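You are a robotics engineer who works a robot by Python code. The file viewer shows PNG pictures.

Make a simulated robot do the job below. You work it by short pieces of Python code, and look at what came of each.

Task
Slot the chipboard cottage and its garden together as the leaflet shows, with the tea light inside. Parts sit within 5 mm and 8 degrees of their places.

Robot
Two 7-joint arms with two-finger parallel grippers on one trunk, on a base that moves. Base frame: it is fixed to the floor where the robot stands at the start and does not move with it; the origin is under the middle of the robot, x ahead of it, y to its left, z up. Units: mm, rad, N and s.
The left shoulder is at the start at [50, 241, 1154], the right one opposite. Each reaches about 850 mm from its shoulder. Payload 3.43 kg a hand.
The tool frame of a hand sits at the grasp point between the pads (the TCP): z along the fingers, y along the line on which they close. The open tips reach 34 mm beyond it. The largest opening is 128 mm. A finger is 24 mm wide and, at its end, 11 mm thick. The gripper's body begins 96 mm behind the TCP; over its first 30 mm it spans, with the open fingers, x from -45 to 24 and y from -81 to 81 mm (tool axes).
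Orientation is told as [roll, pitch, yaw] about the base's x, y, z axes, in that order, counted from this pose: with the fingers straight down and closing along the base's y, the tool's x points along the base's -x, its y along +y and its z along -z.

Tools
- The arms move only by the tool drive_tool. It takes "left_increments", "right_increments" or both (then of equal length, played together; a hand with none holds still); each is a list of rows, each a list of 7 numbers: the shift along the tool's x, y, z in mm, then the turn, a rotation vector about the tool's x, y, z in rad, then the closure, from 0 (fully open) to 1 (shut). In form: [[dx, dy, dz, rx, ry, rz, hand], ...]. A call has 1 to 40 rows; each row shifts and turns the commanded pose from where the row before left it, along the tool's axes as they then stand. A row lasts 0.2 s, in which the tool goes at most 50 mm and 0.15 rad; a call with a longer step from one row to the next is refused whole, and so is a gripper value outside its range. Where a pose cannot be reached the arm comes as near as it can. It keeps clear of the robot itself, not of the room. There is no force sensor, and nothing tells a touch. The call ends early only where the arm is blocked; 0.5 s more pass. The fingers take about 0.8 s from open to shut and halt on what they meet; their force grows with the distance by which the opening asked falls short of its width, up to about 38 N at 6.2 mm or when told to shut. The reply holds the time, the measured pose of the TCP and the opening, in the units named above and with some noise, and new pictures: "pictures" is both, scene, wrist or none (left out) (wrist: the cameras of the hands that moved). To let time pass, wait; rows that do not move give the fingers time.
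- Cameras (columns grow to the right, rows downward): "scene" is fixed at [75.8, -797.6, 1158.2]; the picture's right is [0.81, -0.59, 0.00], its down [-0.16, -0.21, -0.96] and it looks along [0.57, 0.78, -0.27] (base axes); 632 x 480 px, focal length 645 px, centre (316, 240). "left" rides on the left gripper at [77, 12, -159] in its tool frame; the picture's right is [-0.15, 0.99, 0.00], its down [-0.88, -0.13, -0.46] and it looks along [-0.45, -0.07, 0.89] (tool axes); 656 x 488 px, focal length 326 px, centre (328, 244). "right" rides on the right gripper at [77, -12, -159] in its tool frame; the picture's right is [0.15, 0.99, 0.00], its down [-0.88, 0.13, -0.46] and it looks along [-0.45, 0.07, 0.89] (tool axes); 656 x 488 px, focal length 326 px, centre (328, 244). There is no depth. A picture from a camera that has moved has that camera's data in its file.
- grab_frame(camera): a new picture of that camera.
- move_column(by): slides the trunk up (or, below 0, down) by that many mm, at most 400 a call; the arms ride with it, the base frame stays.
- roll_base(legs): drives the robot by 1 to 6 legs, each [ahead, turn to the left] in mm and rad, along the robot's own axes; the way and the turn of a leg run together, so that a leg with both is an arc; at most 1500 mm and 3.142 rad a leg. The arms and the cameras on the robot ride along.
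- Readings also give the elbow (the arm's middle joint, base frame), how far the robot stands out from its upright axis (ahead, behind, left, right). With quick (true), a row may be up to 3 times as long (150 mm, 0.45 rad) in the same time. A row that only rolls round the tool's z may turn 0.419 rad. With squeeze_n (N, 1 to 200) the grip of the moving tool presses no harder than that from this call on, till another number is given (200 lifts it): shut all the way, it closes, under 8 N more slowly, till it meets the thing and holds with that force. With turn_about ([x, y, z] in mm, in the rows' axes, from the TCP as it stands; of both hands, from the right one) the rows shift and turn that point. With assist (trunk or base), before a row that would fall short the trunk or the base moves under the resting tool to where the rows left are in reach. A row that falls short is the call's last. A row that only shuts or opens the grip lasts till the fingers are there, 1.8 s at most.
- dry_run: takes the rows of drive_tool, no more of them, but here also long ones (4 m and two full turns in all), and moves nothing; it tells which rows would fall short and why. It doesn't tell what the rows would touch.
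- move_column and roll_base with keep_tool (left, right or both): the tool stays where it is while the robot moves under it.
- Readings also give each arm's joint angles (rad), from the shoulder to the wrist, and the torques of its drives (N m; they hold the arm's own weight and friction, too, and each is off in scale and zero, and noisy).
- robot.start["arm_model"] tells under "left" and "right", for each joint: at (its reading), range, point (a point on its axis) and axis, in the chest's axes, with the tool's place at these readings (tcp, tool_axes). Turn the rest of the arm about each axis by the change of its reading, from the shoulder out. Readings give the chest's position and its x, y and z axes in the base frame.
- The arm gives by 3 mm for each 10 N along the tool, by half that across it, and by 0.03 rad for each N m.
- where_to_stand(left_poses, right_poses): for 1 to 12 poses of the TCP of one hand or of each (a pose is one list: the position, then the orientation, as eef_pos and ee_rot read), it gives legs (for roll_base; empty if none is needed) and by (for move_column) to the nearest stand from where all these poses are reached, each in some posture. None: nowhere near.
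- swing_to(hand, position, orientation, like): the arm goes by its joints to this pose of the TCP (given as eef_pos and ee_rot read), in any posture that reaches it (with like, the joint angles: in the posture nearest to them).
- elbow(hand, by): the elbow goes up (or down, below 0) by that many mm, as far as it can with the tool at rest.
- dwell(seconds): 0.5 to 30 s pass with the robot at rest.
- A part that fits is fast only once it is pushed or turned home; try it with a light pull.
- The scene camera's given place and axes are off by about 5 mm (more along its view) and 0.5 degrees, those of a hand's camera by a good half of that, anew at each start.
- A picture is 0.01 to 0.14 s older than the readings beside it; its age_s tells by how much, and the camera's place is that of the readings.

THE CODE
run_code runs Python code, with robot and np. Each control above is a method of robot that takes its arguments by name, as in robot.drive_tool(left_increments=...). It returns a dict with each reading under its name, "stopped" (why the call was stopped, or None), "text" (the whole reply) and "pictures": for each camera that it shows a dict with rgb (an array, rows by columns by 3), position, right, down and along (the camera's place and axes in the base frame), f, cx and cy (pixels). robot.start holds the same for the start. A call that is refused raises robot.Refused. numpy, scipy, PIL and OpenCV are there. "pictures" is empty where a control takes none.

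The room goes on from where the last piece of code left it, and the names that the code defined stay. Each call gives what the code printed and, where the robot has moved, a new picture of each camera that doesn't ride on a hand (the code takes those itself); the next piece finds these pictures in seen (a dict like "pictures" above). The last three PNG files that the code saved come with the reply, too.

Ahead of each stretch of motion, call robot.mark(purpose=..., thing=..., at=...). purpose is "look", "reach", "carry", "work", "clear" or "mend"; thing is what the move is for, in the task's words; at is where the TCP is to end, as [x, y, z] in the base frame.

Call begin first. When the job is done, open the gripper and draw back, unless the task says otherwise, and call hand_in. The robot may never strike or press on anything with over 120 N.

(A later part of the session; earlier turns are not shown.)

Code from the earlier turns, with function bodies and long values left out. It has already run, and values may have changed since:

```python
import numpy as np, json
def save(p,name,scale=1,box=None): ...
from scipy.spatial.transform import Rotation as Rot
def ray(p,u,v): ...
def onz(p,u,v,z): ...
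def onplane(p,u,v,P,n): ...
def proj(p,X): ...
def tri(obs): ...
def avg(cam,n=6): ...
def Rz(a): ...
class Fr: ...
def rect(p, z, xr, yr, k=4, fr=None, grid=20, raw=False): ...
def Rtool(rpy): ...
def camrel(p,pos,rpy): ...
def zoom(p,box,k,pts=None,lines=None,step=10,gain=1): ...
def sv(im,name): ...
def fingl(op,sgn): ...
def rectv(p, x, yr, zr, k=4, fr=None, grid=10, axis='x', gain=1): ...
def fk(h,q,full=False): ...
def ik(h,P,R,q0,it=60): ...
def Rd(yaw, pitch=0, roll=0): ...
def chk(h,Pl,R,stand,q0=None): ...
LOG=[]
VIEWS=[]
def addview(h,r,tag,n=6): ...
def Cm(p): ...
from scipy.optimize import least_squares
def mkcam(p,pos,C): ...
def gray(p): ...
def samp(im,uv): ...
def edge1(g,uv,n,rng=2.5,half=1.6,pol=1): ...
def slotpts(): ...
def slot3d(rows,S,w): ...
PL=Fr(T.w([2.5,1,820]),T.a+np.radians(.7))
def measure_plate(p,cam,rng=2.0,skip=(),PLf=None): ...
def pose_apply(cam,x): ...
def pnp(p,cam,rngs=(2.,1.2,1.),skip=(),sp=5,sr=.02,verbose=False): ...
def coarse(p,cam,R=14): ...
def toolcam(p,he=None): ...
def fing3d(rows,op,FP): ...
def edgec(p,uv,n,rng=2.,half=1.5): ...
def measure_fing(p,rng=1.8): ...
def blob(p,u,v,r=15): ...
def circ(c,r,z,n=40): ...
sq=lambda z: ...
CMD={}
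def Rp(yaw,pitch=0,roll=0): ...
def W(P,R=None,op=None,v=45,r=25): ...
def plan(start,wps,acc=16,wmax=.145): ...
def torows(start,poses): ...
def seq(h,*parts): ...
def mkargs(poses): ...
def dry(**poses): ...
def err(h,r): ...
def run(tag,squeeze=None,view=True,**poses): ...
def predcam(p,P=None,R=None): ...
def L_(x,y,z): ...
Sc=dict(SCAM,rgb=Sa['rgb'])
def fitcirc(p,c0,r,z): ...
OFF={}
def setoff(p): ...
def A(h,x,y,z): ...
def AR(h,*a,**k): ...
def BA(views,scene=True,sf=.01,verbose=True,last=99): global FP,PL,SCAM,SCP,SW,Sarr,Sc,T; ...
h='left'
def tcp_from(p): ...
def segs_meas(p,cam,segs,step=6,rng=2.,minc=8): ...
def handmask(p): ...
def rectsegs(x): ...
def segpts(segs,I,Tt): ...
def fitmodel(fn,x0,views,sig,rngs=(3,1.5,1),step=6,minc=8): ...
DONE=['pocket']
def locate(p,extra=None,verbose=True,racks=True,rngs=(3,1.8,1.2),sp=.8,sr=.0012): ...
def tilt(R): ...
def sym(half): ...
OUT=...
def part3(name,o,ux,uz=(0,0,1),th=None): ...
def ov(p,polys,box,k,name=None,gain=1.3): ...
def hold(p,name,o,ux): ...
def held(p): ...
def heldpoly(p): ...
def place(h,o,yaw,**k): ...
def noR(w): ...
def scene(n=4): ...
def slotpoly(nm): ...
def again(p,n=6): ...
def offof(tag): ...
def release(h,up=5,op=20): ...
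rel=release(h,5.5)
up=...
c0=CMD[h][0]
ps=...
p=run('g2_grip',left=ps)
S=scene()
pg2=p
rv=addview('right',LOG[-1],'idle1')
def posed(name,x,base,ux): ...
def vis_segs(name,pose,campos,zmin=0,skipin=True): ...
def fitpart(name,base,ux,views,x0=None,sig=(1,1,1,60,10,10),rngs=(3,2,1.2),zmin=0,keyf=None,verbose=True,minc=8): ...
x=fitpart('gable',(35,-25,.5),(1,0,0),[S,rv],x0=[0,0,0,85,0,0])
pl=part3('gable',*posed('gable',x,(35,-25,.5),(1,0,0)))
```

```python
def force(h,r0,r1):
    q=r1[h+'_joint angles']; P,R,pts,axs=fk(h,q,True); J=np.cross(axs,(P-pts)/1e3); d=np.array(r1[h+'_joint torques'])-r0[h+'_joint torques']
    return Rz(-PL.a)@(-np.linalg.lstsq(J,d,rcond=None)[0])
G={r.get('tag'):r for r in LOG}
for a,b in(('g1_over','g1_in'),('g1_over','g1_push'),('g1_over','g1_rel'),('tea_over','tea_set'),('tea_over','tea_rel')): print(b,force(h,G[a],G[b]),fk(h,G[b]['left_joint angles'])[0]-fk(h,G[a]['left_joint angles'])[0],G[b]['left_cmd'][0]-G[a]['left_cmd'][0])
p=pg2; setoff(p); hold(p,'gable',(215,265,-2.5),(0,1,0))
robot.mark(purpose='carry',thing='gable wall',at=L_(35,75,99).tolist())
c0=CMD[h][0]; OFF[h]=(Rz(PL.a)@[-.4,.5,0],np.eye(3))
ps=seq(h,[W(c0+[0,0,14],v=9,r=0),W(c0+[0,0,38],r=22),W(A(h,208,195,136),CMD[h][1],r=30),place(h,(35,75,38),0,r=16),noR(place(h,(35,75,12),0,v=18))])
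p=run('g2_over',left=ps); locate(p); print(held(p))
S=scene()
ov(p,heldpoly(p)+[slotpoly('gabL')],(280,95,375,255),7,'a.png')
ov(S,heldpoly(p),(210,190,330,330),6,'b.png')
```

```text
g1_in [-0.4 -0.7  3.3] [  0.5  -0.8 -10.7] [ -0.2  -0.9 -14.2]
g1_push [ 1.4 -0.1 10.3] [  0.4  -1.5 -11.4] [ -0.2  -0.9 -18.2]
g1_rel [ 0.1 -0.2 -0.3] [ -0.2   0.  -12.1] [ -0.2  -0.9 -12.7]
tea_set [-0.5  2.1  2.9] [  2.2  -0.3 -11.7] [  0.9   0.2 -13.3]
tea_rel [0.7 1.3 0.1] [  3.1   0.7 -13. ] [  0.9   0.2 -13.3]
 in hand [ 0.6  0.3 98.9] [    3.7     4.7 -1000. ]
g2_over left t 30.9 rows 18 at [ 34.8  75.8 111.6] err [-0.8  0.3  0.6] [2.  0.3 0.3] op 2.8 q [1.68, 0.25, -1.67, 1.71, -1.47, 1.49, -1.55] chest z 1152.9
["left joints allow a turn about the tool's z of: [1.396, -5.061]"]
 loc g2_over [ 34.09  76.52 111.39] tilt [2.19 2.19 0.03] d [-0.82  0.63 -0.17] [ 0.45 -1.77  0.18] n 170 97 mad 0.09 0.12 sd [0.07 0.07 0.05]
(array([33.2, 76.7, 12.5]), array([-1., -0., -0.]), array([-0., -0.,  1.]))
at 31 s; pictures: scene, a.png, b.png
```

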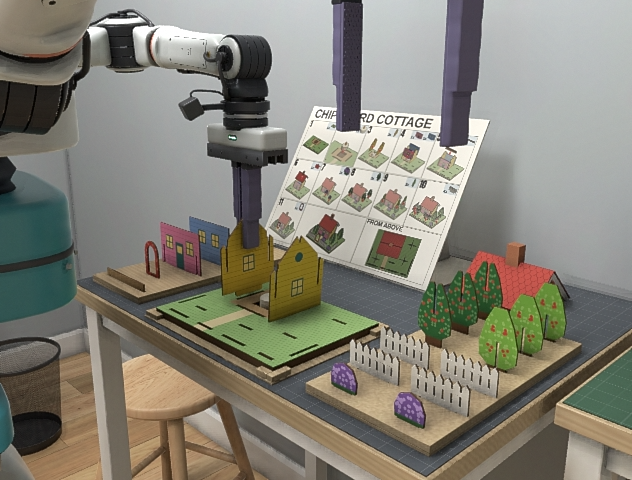

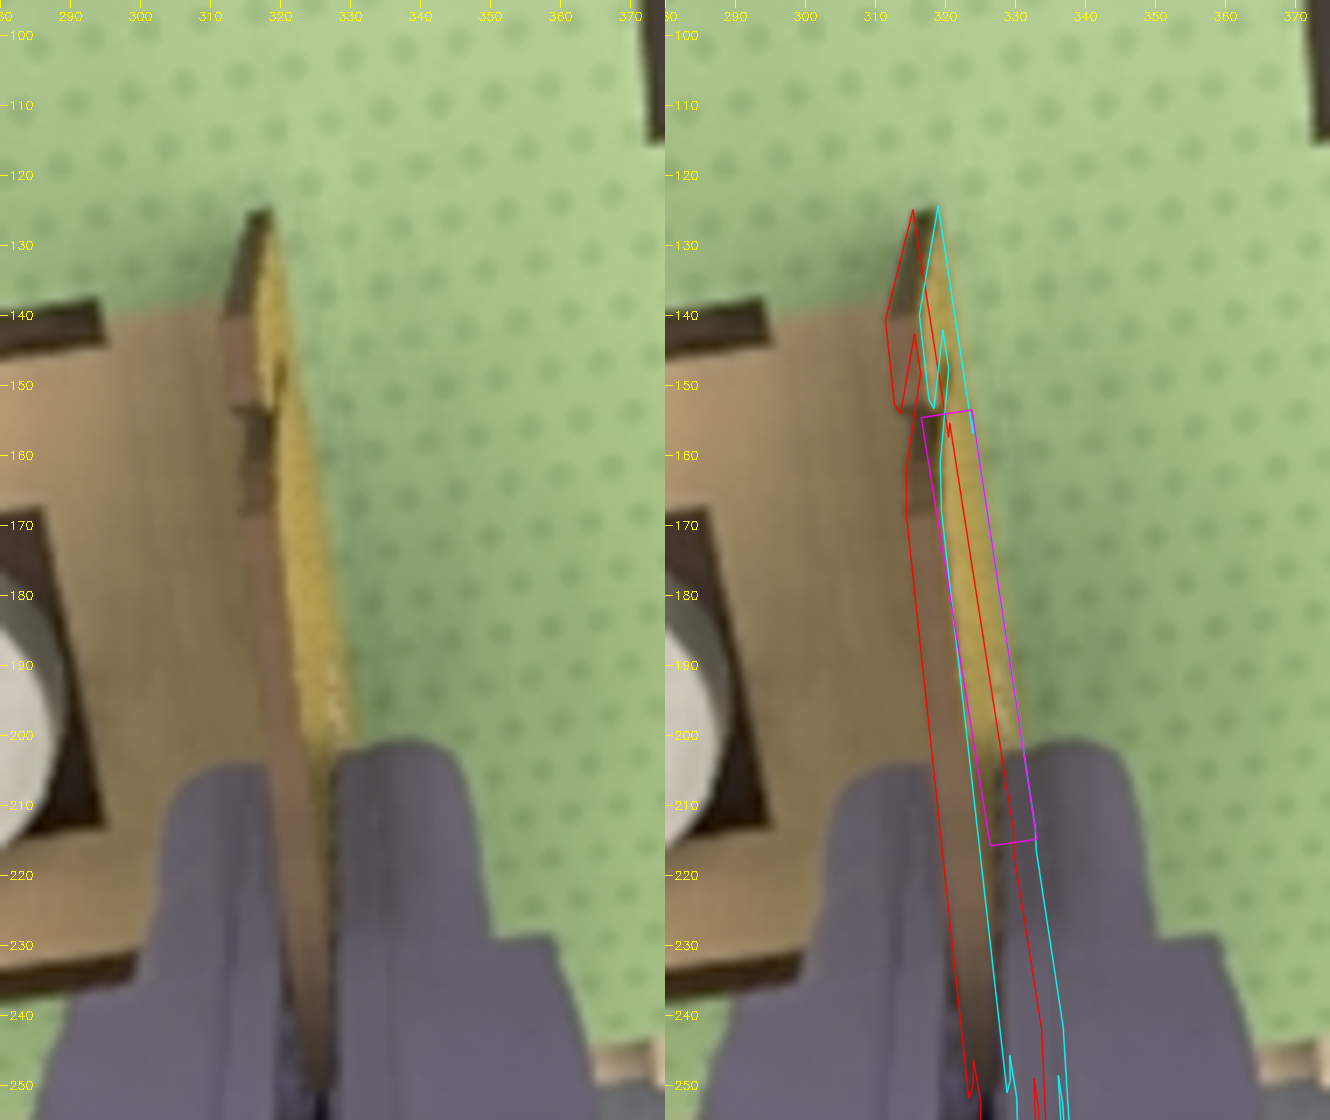

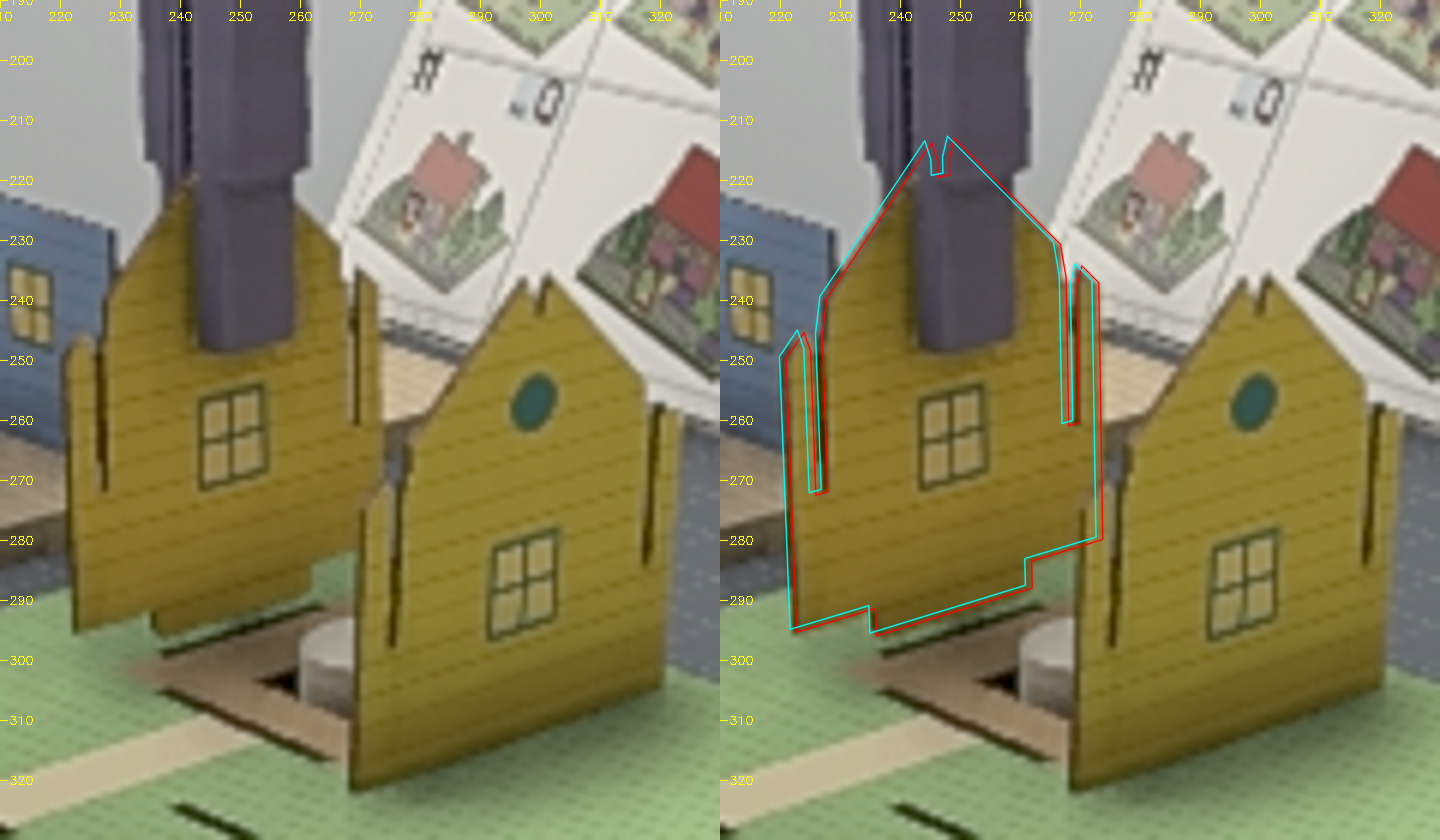

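```python
robot.mark(purpose='work',thing='gable wall',at=L_(35,75,99.4).tolist())
o_=OFF[h]
p=run('g2_in',left=seq(h,[place(h,(35,75,9),0,v=3,r=1),noR(place(h,(35,75,-8),0,v=4.5))])); locate(p); print(held(p),force(h,LOG[-2],LOG[-1]))
S=scene()
ov(p,heldpoly(p)+[slotpoly('gabL')],(280,95,375,255),7,'a.png')
ov(S,heldpoly(p),(210,190,330,330),6,'b.png')
```

```text
g2_in left t 32.4 rows 6 at [36.1 74.  99.8] err [-1.4 -0.   9.3] [2.2 0.8 0.7] op 2.8 q [1.66, 0.24, -1.68, 1.69, -1.49, 1.48, -1.56] chest z 1152.8
["left joints allow a turn about the tool's z of: [1.396, -4.538]"]
 loc g2_in [36.43 74.58 99.45] tilt [0.09 2.3  0.04] d [ 0.28  0.65 -0.3 ] [ 0.62 -3.65  0.44] n 164 85 mad 0.1 0.13 sd [0.07 0.07 0.06]
(array([35.6, 74.6,  0.5]), array([-1., -0., -0.]), array([-0., -0.,  1.])) [-1.4  4.2 17.4]
at 32 s; pictures: scene, a.png, b.png
```

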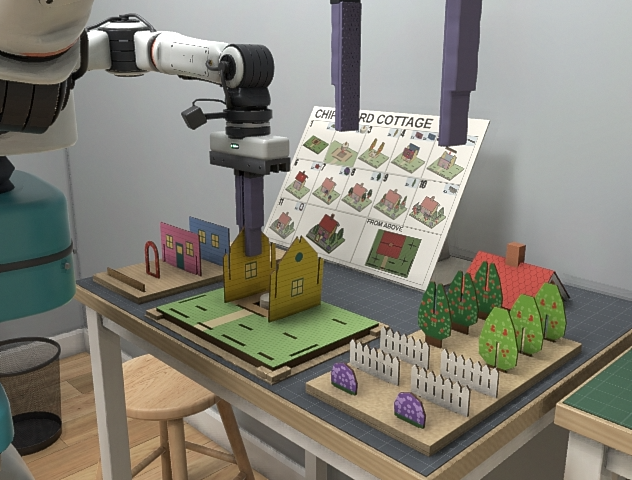

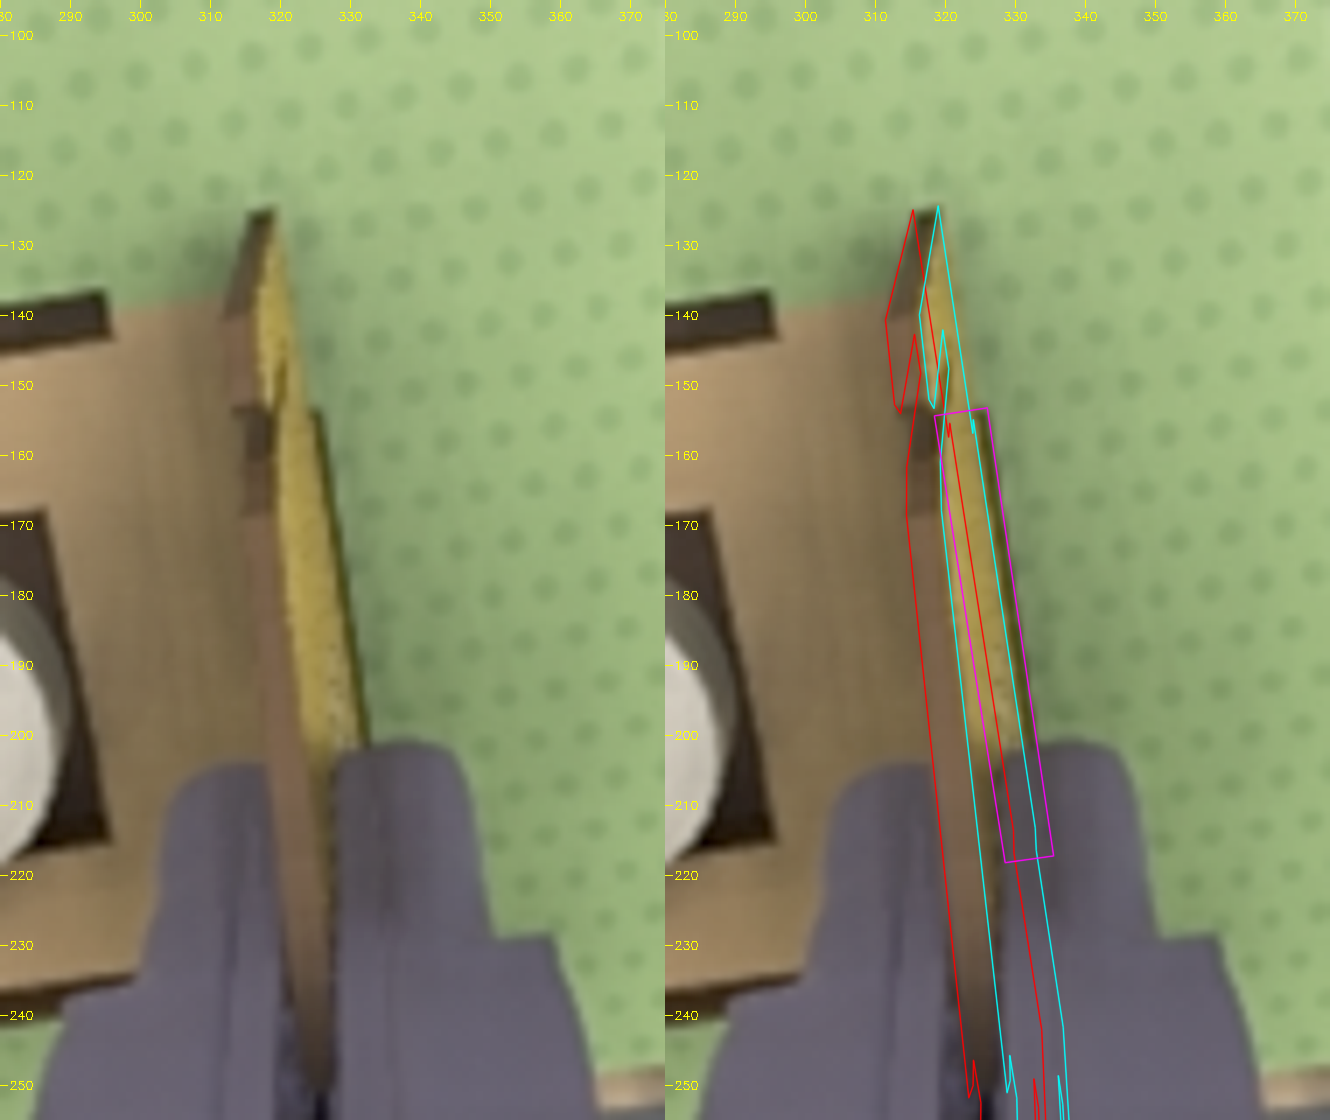

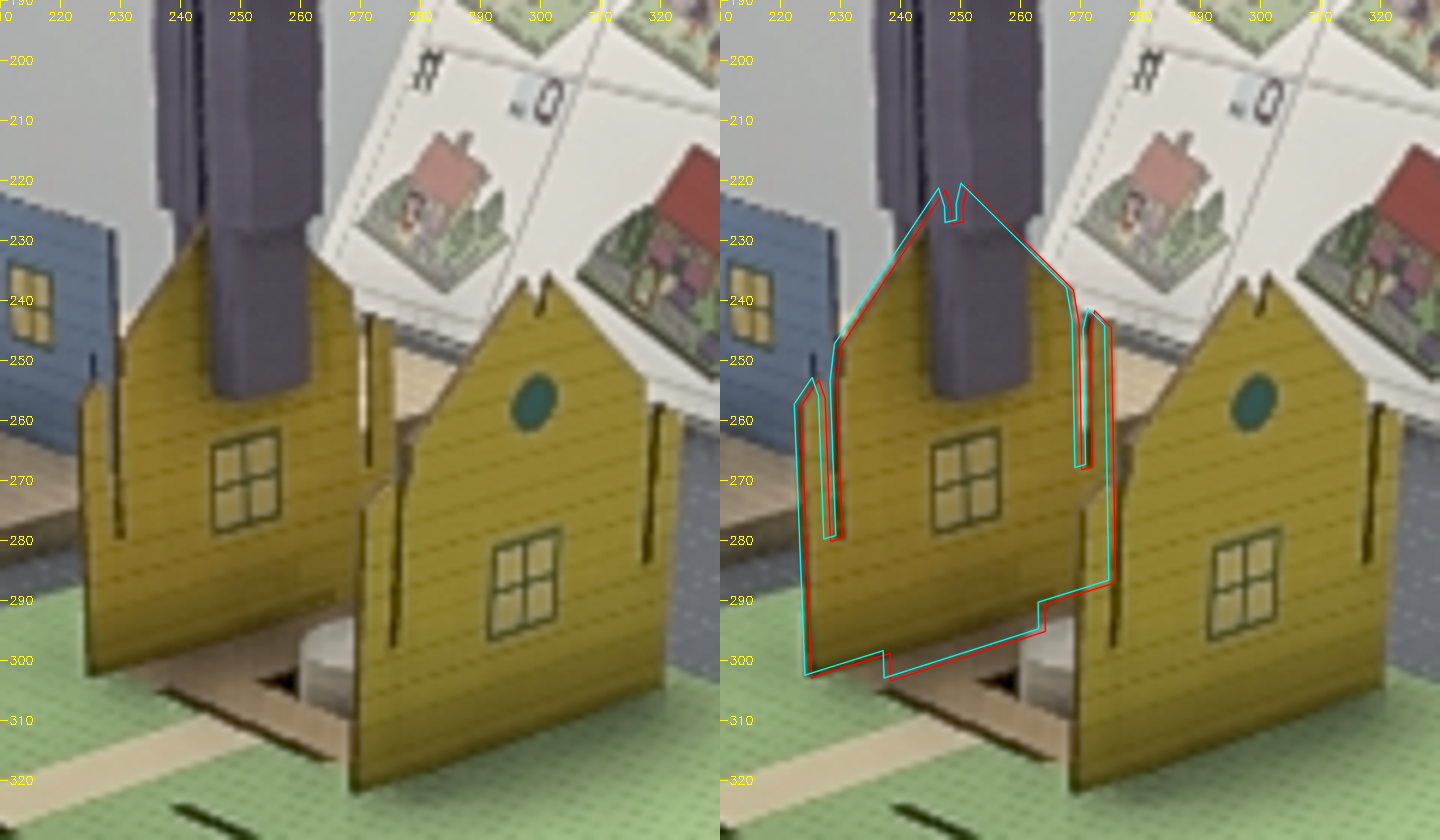

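```python
DONE.append('gabL')
def release(h,d=(0,0,5),op=20):
    c=CMD[h]; P=c[0]+Rz(PL.a)@np.array(d,float); return [[P,c[1],c[2]],[P,c[1],float(op)]]
robot.mark(purpose='clear',thing='gable wall',at=L_(36,75,99.5).tolist())
p=run('g2_rel',left=release(h,(-.7,.7,8),22)); locate(p); S=scene()
x=fitpart('gable',(35,75,.5),(1,0,0),[S,p])
pl=part3('gable',*posed('gable',x,(35,75,.5),(1,0,0)))
ov(p,pl+[slotpoly('gabL')],(280,95,375,255),7,'a.png')
ov(S,pl,(210,190,330,330),6,'b.png')
```

```text
g2_rel left t 33.3 rows 2 at [36.2 75.7 99. ] err [-0.6  1.   0.5] [2.2 0.8 0.7] op 21.3 q [1.66, 0.25, -1.68, 1.7, -1.49, 1.47, -1.56] chest z 1153.7
["left joints allow a turn about the tool's z of: [1.396, -4.538]"]
 loc g2_rel [36.39 75.98 98.29] tilt [0.92 2.1  0.04] d [ 0.13  0.32 -0.67] [ 1.48 -3.72  0.41] n 158 84 mad 0.1 0.14 sd [0.07 0.07 0.06]
 fit gable [36.25 74.81  0.27] lean,rock,yaw mrad [-2.24  3.43  3.45] [(184, 0.42), (191, 0.22)]
at 33 s; pictures: scene, a.png, b.png
```

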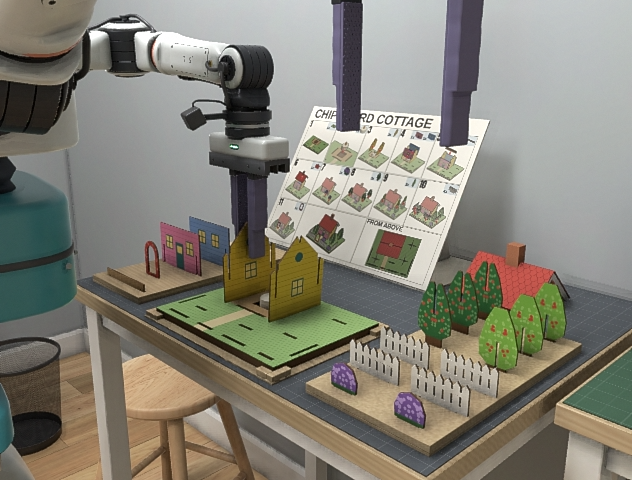

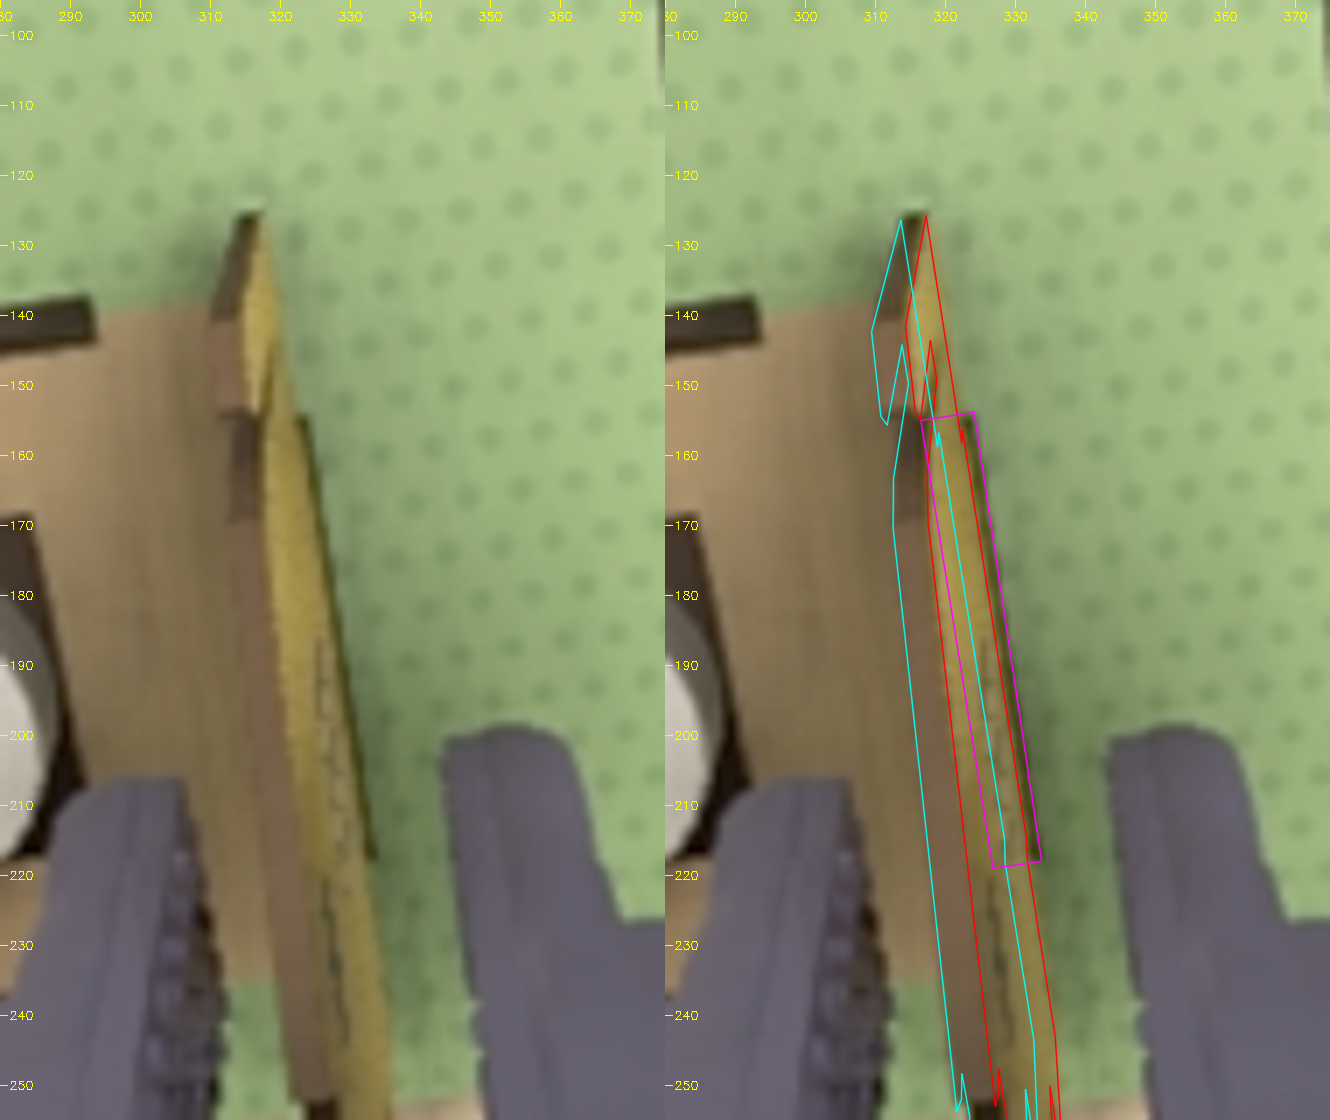

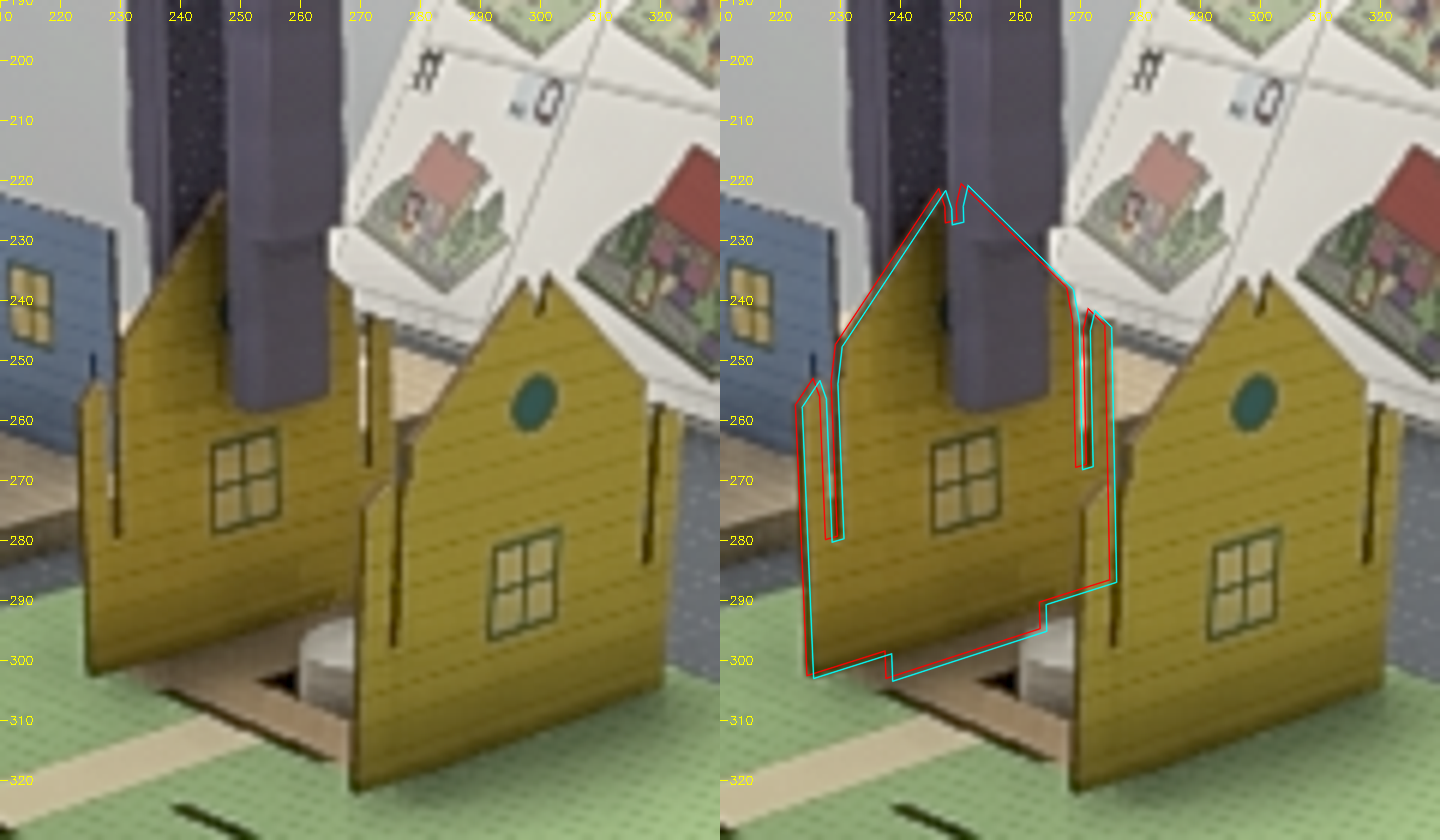

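```python
BA([v for v in VIEWS if v.get('ob') is not None and v['tag']!='idle1'],last=12)
OFF[h]=(Rz(PL.a)@[-.5,.7,0],np.eye(3))
robot.mark(purpose='reach',thing='front wall',at=L_(35,265,76).tolist())
c0=CMD[h][0]
ps=seq(h,[W(c0+[0,0,58],CMD[h][1],26,v=16,r=0),W(c0+[0,0,80],r=20),W(A(h,35,265,150),AR(h,90),30,r=26),W(A(h,35,265,76),None,26,v=26)],0)
print([np.round(PL.l(x[0])).tolist() for x in ps])
p=run('pink_grip',left=ps); locate(p)
ov(p,part3('wall',(35,265,-2.5),(0,1,0)),(280,65,375,255),5,'a.png')
S=scene(); rv=addview('right',LOG[-1],'idle2'); rv['cam']=predcam(rv); locate(rv)
xL=fitpart('gable',(35,75,.5),(1,0,0),[S,rv]); xR=fitpart('gable',(35,-25,.5),(1,0,0),[S,rv],x0=[0,0,0,75,0,0])
```

```text
plate [505.18 -75.17 814.28] 8.31 sd [0.17 0.17 0.59] w 5.87 fp [11.68 34.    0.57] scr [  23.02 -104.68   29.26   53.4 ]
left [  79.37   11.35 -156.68] [-4.57  1.59 -0.87] 326.5 sd [0.19 0.12 0.58] [0.4  0.48 0.83]
right [  78.49  -11.44 -165.72] [0.27 2.9  0.96] 326.5 sd [0.25 0.15 0.62] [0.71 0.93 0.88]
r start [-0.11 -0.11 -0.  ] [0.32 0.01 0.14] [-0.22 -0.06] [(167, 0.09), (61, 0.1)]
l base120 [-0.26 -0.69  0.35] [-1.06  0.24 -0.62] [-0.45  0.23] [(260, 0.07), (50, 0.16)]
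r base120 [-0.55 -0.26 -0.04] [-0.34  0.15  0.28] [-0.16 -0.11] [(252, 0.09), (61, 0.11)]
l tea_pre [ 0.33 -1.02  0.09] [-0.55 -0.54  0.98] [-0.45 -0.  ] [(127, 0.09), (44, 0.25)]
l tea_over [0.19 0.79 0.23] [-0.49  1.03  0.98] [-0.43  0.  ] [(168, 0.11)]
l tea_set [-0.39  0.02 -0.07] [-0.6  -1.09 -0.39] [-0.39  0.  ] [(163, 0.09)]
l g1_over [ 0.21  0.9  -1.31] [ 0.31 -0.08  0.13] [-0.5  0. ] [(160, 0.1)]
l g1_in [-0.15 -0.1   1.31] [ 0.17  0.31 -0.69] [-0.49  0.  ] [(158, 0.09)]
l g1_push [ 0.09 -0.05  0.2 ] [ 0.15  0.31 -0.45] [-0.46  0.  ] [(158, 0.09)]
l g2_over [-0.58  0.26 -0.14] [ 0.34  0.32 -0.03] [-0.36  0.  ] [(170, 0.07)]
l g2_in [ 0.59  0.28 -0.22] [ 1.01 -0.56  0.37] [-0.37  0.  ] [(164, 0.07)]
l g2_rel [ 0.45  0.01 -0.67] [ 1.36 -0.42  0.4 ] [-0.37  0.  ] [(158, 0.07)]
[[37.0, 75.0, 110.0], [37.0, 75.0, 126.0], [37.0, 75.0, 142.0], [37.0, 75.0, 157.0], [37.0, 75.0, 168.0], [37.0, 83.0, 177.0], [37.0, 102.0, 174.0], [36.0, 122.0, 171.0], [36.0, 141.0, 168.0], [36.0, 161.0, 165.0], [36.0, 180.0, 162.0], [35.0, 200.0, 160.0], [35.0, 219.0, 157.0], [35.0, 239.0, 154.0], [35.0, 254.0, 149.0], [35.0, 264.0, 136.0], [34.0, 266.0, 110.0], [34.0, 266.0, 86.0], [34.0, 266.0, 76.0], [34.0, 266.0, 76.0]]
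pink_grip left t 38.3 rows 20 at [ 34.7 265.5  79.4] err [ 0.2 -0.2  3.4] [ 1.   1.  -0.8] op 1.7 q [1.68, 0.87, -1.8, 2.11, -1.58, 1.41, -0.2] chest z 1157.9
["left joints allow a turn about the tool's z of: [2.793, -3.142]"]
 loc pink_grip [ 34.89 265.49  78.58] tilt [ 0.52  0.54 90.03] d [ 0.24 -0.02 -0.83] [-0.41 -0.52  1.38] n 0 138 mad None 0.08 sd [0.17 0.09 0.1 ]
 loc idle2 [ -71.58 -281.33  312.66] tilt [-1.29  0.4  -8.14] d [ 0.2  -0.29  0.24] [-0.34  0.21  2.85] n 164 198 mad 0.11 0.12 sd [0.25 0.18 0.26]
 fit gable [35.16 73.77  0.45] lean,rock,yaw mrad [-12.36  -3.97   0.65] [(200, 0.41), (212, 0.26)]
 fit gable [ 35.07 -25.7   -0.26] lean,rock,yaw mrad [ 74.22 -10.32  -1.96] [(184, 0.23), (182, 0.41)]
at 38 s; pictures: scene, a.png
```

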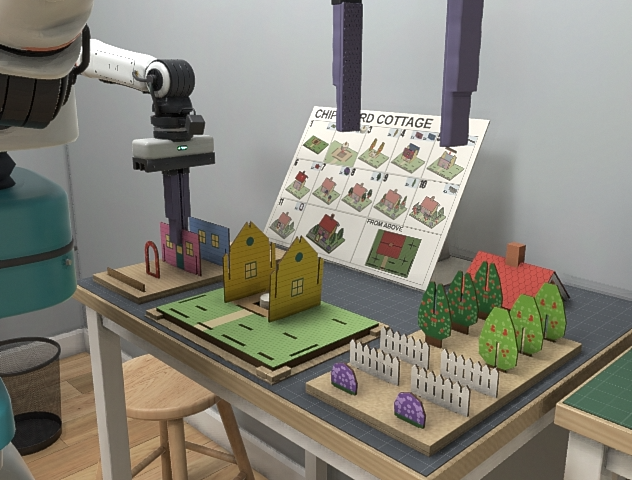

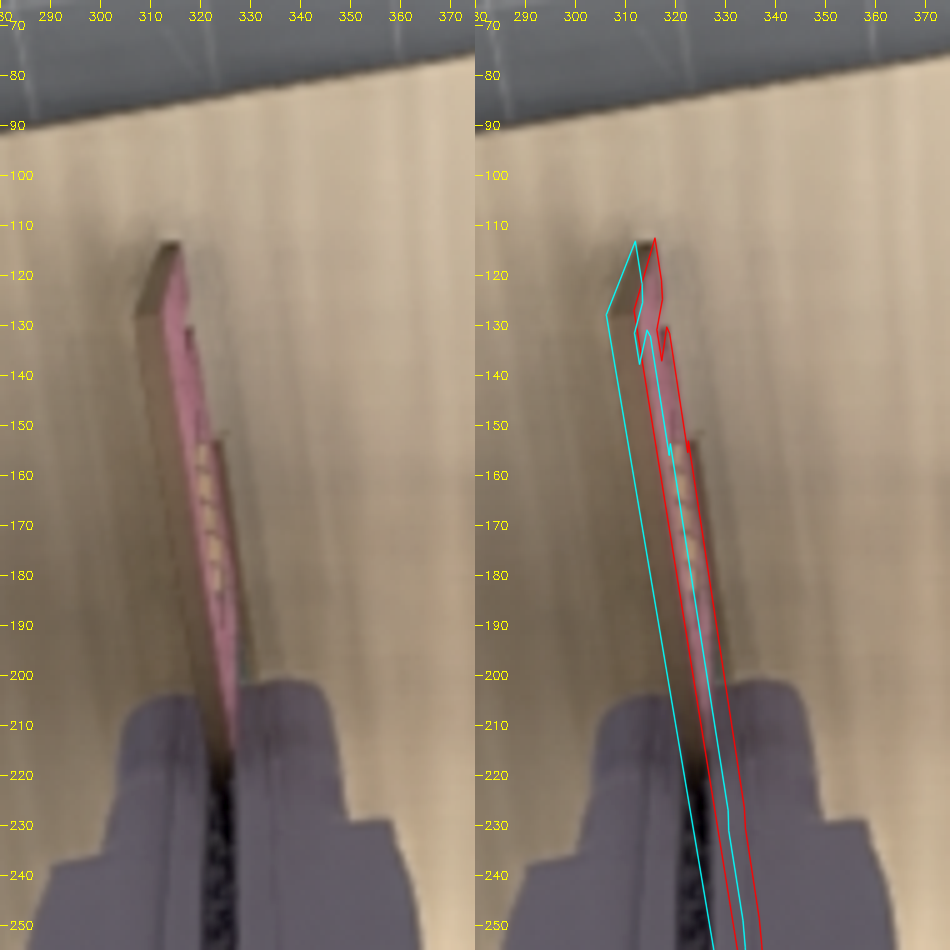

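```python
hold(p,'wall',(35,265,-2.5),(0,1,0)); c0=CMD[h][0]; OFF[h]=(Rz(PL.a)@[-.3,.3,0],np.eye(3))
robot.mark(purpose='carry',thing='front wall',at=L_(-5,25,81.6).tolist())
ps=seq(h,[W(c0+[0,0,17],v=9,r=0),W(c0+[0,0,62],CMD[h][1],r=28),place(h,(-7,175,106),90,r=40),place(h,(-5,24,106),90,r=14),noR(place(h,(-5,24,84),90,v=14))])
print([np.round(PL.l(x[0])).tolist() for x in ps])
p=run('pink_over',left=ps); locate(p); print(held(p)); S=scene(); rv=addview('right',LOG[-1],'idle3'); rv['cam']=predcam(rv); locate(rv)
xR=fitpart('gable',(35,-25,.5),(1,0,0),[S,p,rv],x0=xR); xL=fitpart('gable',(35,75,.5),(1,0,0),[S,p,rv],x0=xL)
gR=lambda:part3('gable',*posed('gable',xR,(35,-25,.5),(1,0,0))); gL=lambda:part3('gable',*posed('gable',xL,(35,75,.5),(1,0,0)))
ov(p,heldpoly(p)+gR()+gL(),(190,70,380,270),4,'a.png')
ov(S,heldpoly(p)+gR()+gL(),(210,190,330,330),6,'b.png')
```

```text
in hand [ 0.5 -0.2 81.1] [   -0.5     0.5 -1000. ]
[[34.0, 266.0, 84.0], [34.0, 266.0, 93.0], [34.0, 266.0, 110.0], [31.0, 257.0, 140.0], [15.0, 223.0, 161.0], [-1.0, 186.0, 179.0], [-7.0, 143.0, 187.0], [-6.0, 99.0, 187.0], [-6.0, 58.0, 187.0], [-5.0, 32.0, 186.0], [-5.0, 25.0, 175.0], [-5.0, 25.0, 165.0]]
pink_over left t 41.1 rows 12 at [ -5.2  23.7 166.6] err [ 0.1 -1.1  1.5] [1.5 3.  1.2] op 1.7 q [1.85, 0.08, -1.66, 1.64, -1.3, 1.48, 0.11] chest z 1153.7
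["left joints allow a turn about the tool's z of: [3.142, -3.316]"]
 loc pink_over [ -5.19  24.64 167.1 ] tilt [ 2.84  3.07 90.06] d [-0.12  0.96  0.48] [ 0.83  0.19 -0.19] n 145 44 mad 0.1 0.1 sd [0.15 0.15 0.1 ]
(array([-5.4, 24.3, 86. ]), array([ 0., -1., -0.]), array([ 0., -0.,  1.]))
 loc idle3 [ -71.69 -281.31  312.77] tilt [-1.28  0.48 -8.14] d [ 0.19 -0.38  0.26] [-0.34  0.29  2.88] n 164 191 mad 0.13 0.13 sd [0.25 0.18 0.26]
 fit gable [ 35.15 -25.36   0.13] lean,rock,yaw mrad [84.74 -2.73  0.27] [(185, 0.21), (201, 0.21), (192, 0.46)]
 fit gable [35.22 74.24  0.66] lean,rock,yaw mrad [-5.95 -3.77  0.83] [(179, 0.68), (79, 0.14), (195, 0.3)]
at 41 s; pictures: scene, a.png, b.png
```

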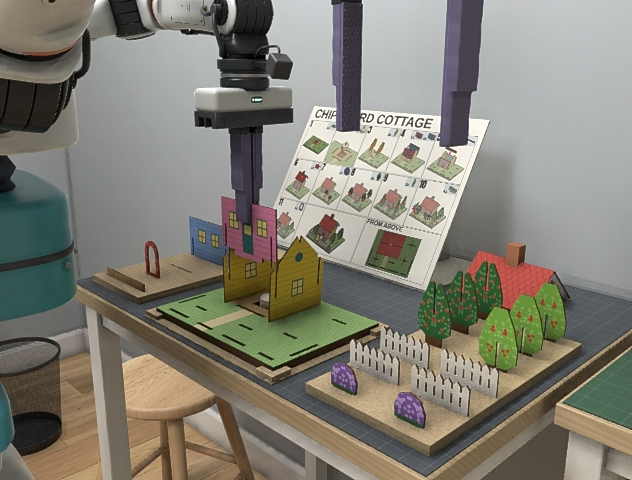

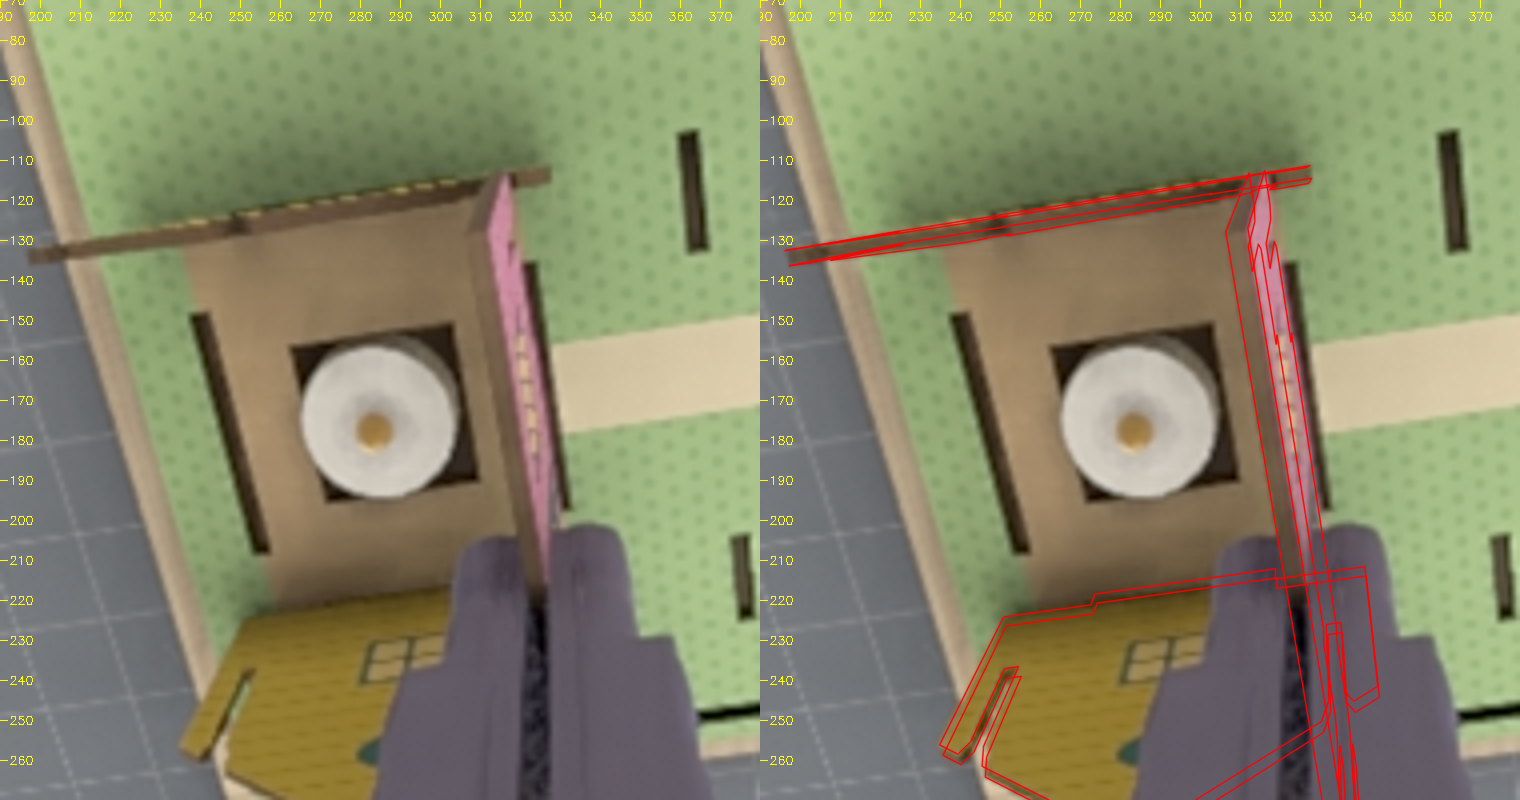

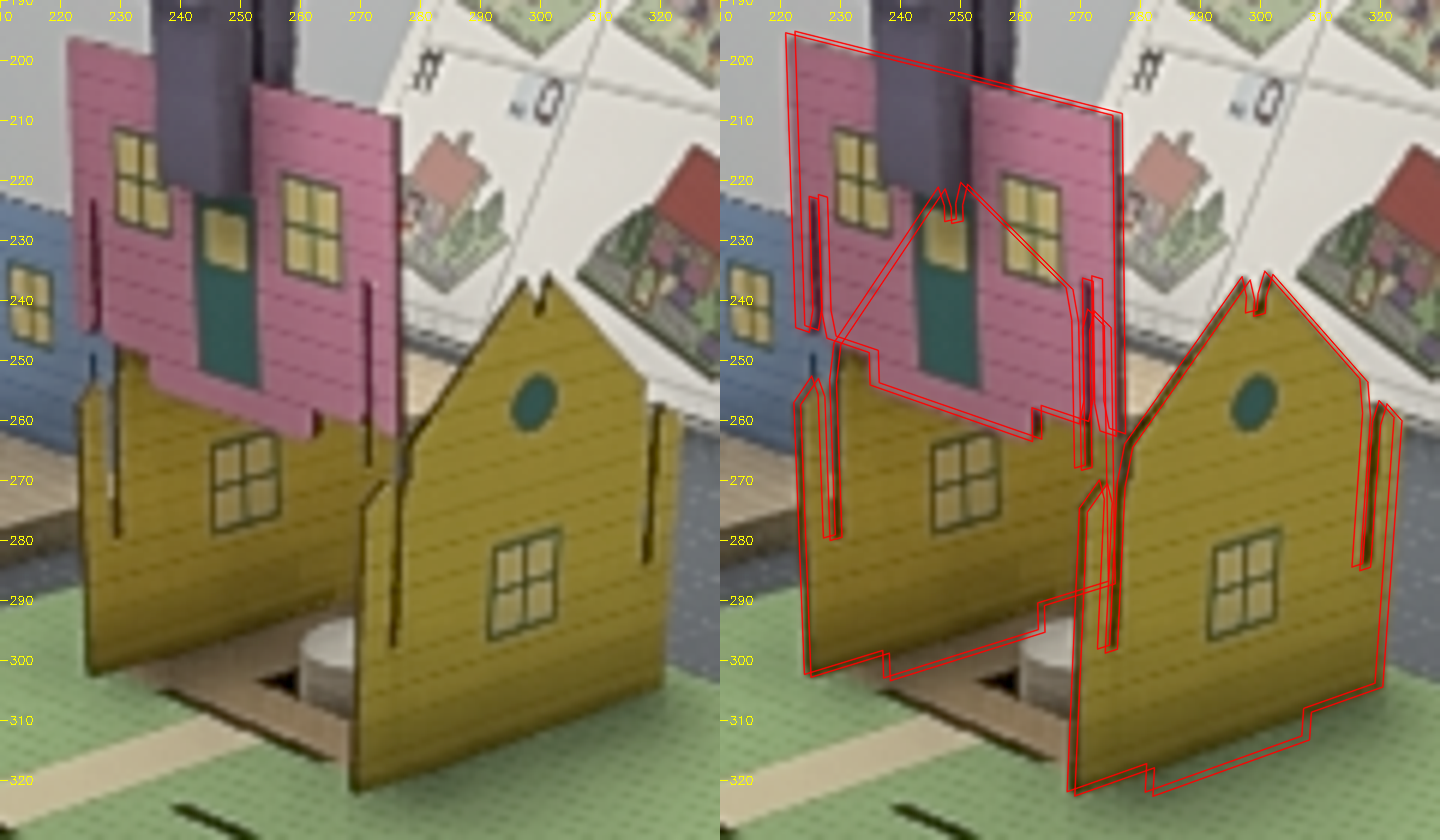

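```python
OUT['wall'][[0,-1],1]=-7.3
setoff(p); robot.mark(purpose='work',thing='front wall',at=L_(-5,25,81.6).tolist())
p=run('pink_mid',left=seq(h,[place(h,(-4.9,23.6,78),90,v=6,r=3),noR(place(h,(-4.9,23.3,37),90,v=10))])); locate(p); print(held(p),force(h,G_:=[r for r in LOG if r.get('tag')=='pink_over'][0],LOG[-1])); S=scene()
ov(p,heldpoly(p)+gR()+gL(),(190,70,380,270),4,'a.png')
ov(S,heldpoly(p)+gR()+gL(),(210,210,330,330),6,'b.png')
```

```text
pink_mid left t 42.7 rows 6 at [ -3.9  23.6 118.4] err [ 1.1 -0.4  2.4] [-3.2  2.1  1.2] op 1.7 q [1.77, 0.07, -1.73, 1.66, -1.38, 1.4, 0.13] chest z 1153.7
["left joints allow a turn about the tool's z of: [3.142, -2.967]"]
 loc pink_mid [ -4.5   22.88 118.  ] tilt [-3.98 -2.03 90.04] d [-0.48 -0.78 -0.41] [ 1.16 -0.87  0.43] n 140 19 mad 0.08 0.1 sd [0.11 0.11 0.08]
(array([-4.3, 22. , 36.9]), array([ 0., -1.,  0.]), array([-0.,  0.,  1.])) [-0.2 -0.3  0.3]
at 43 s; pictures: scene, a.png, b.png
```

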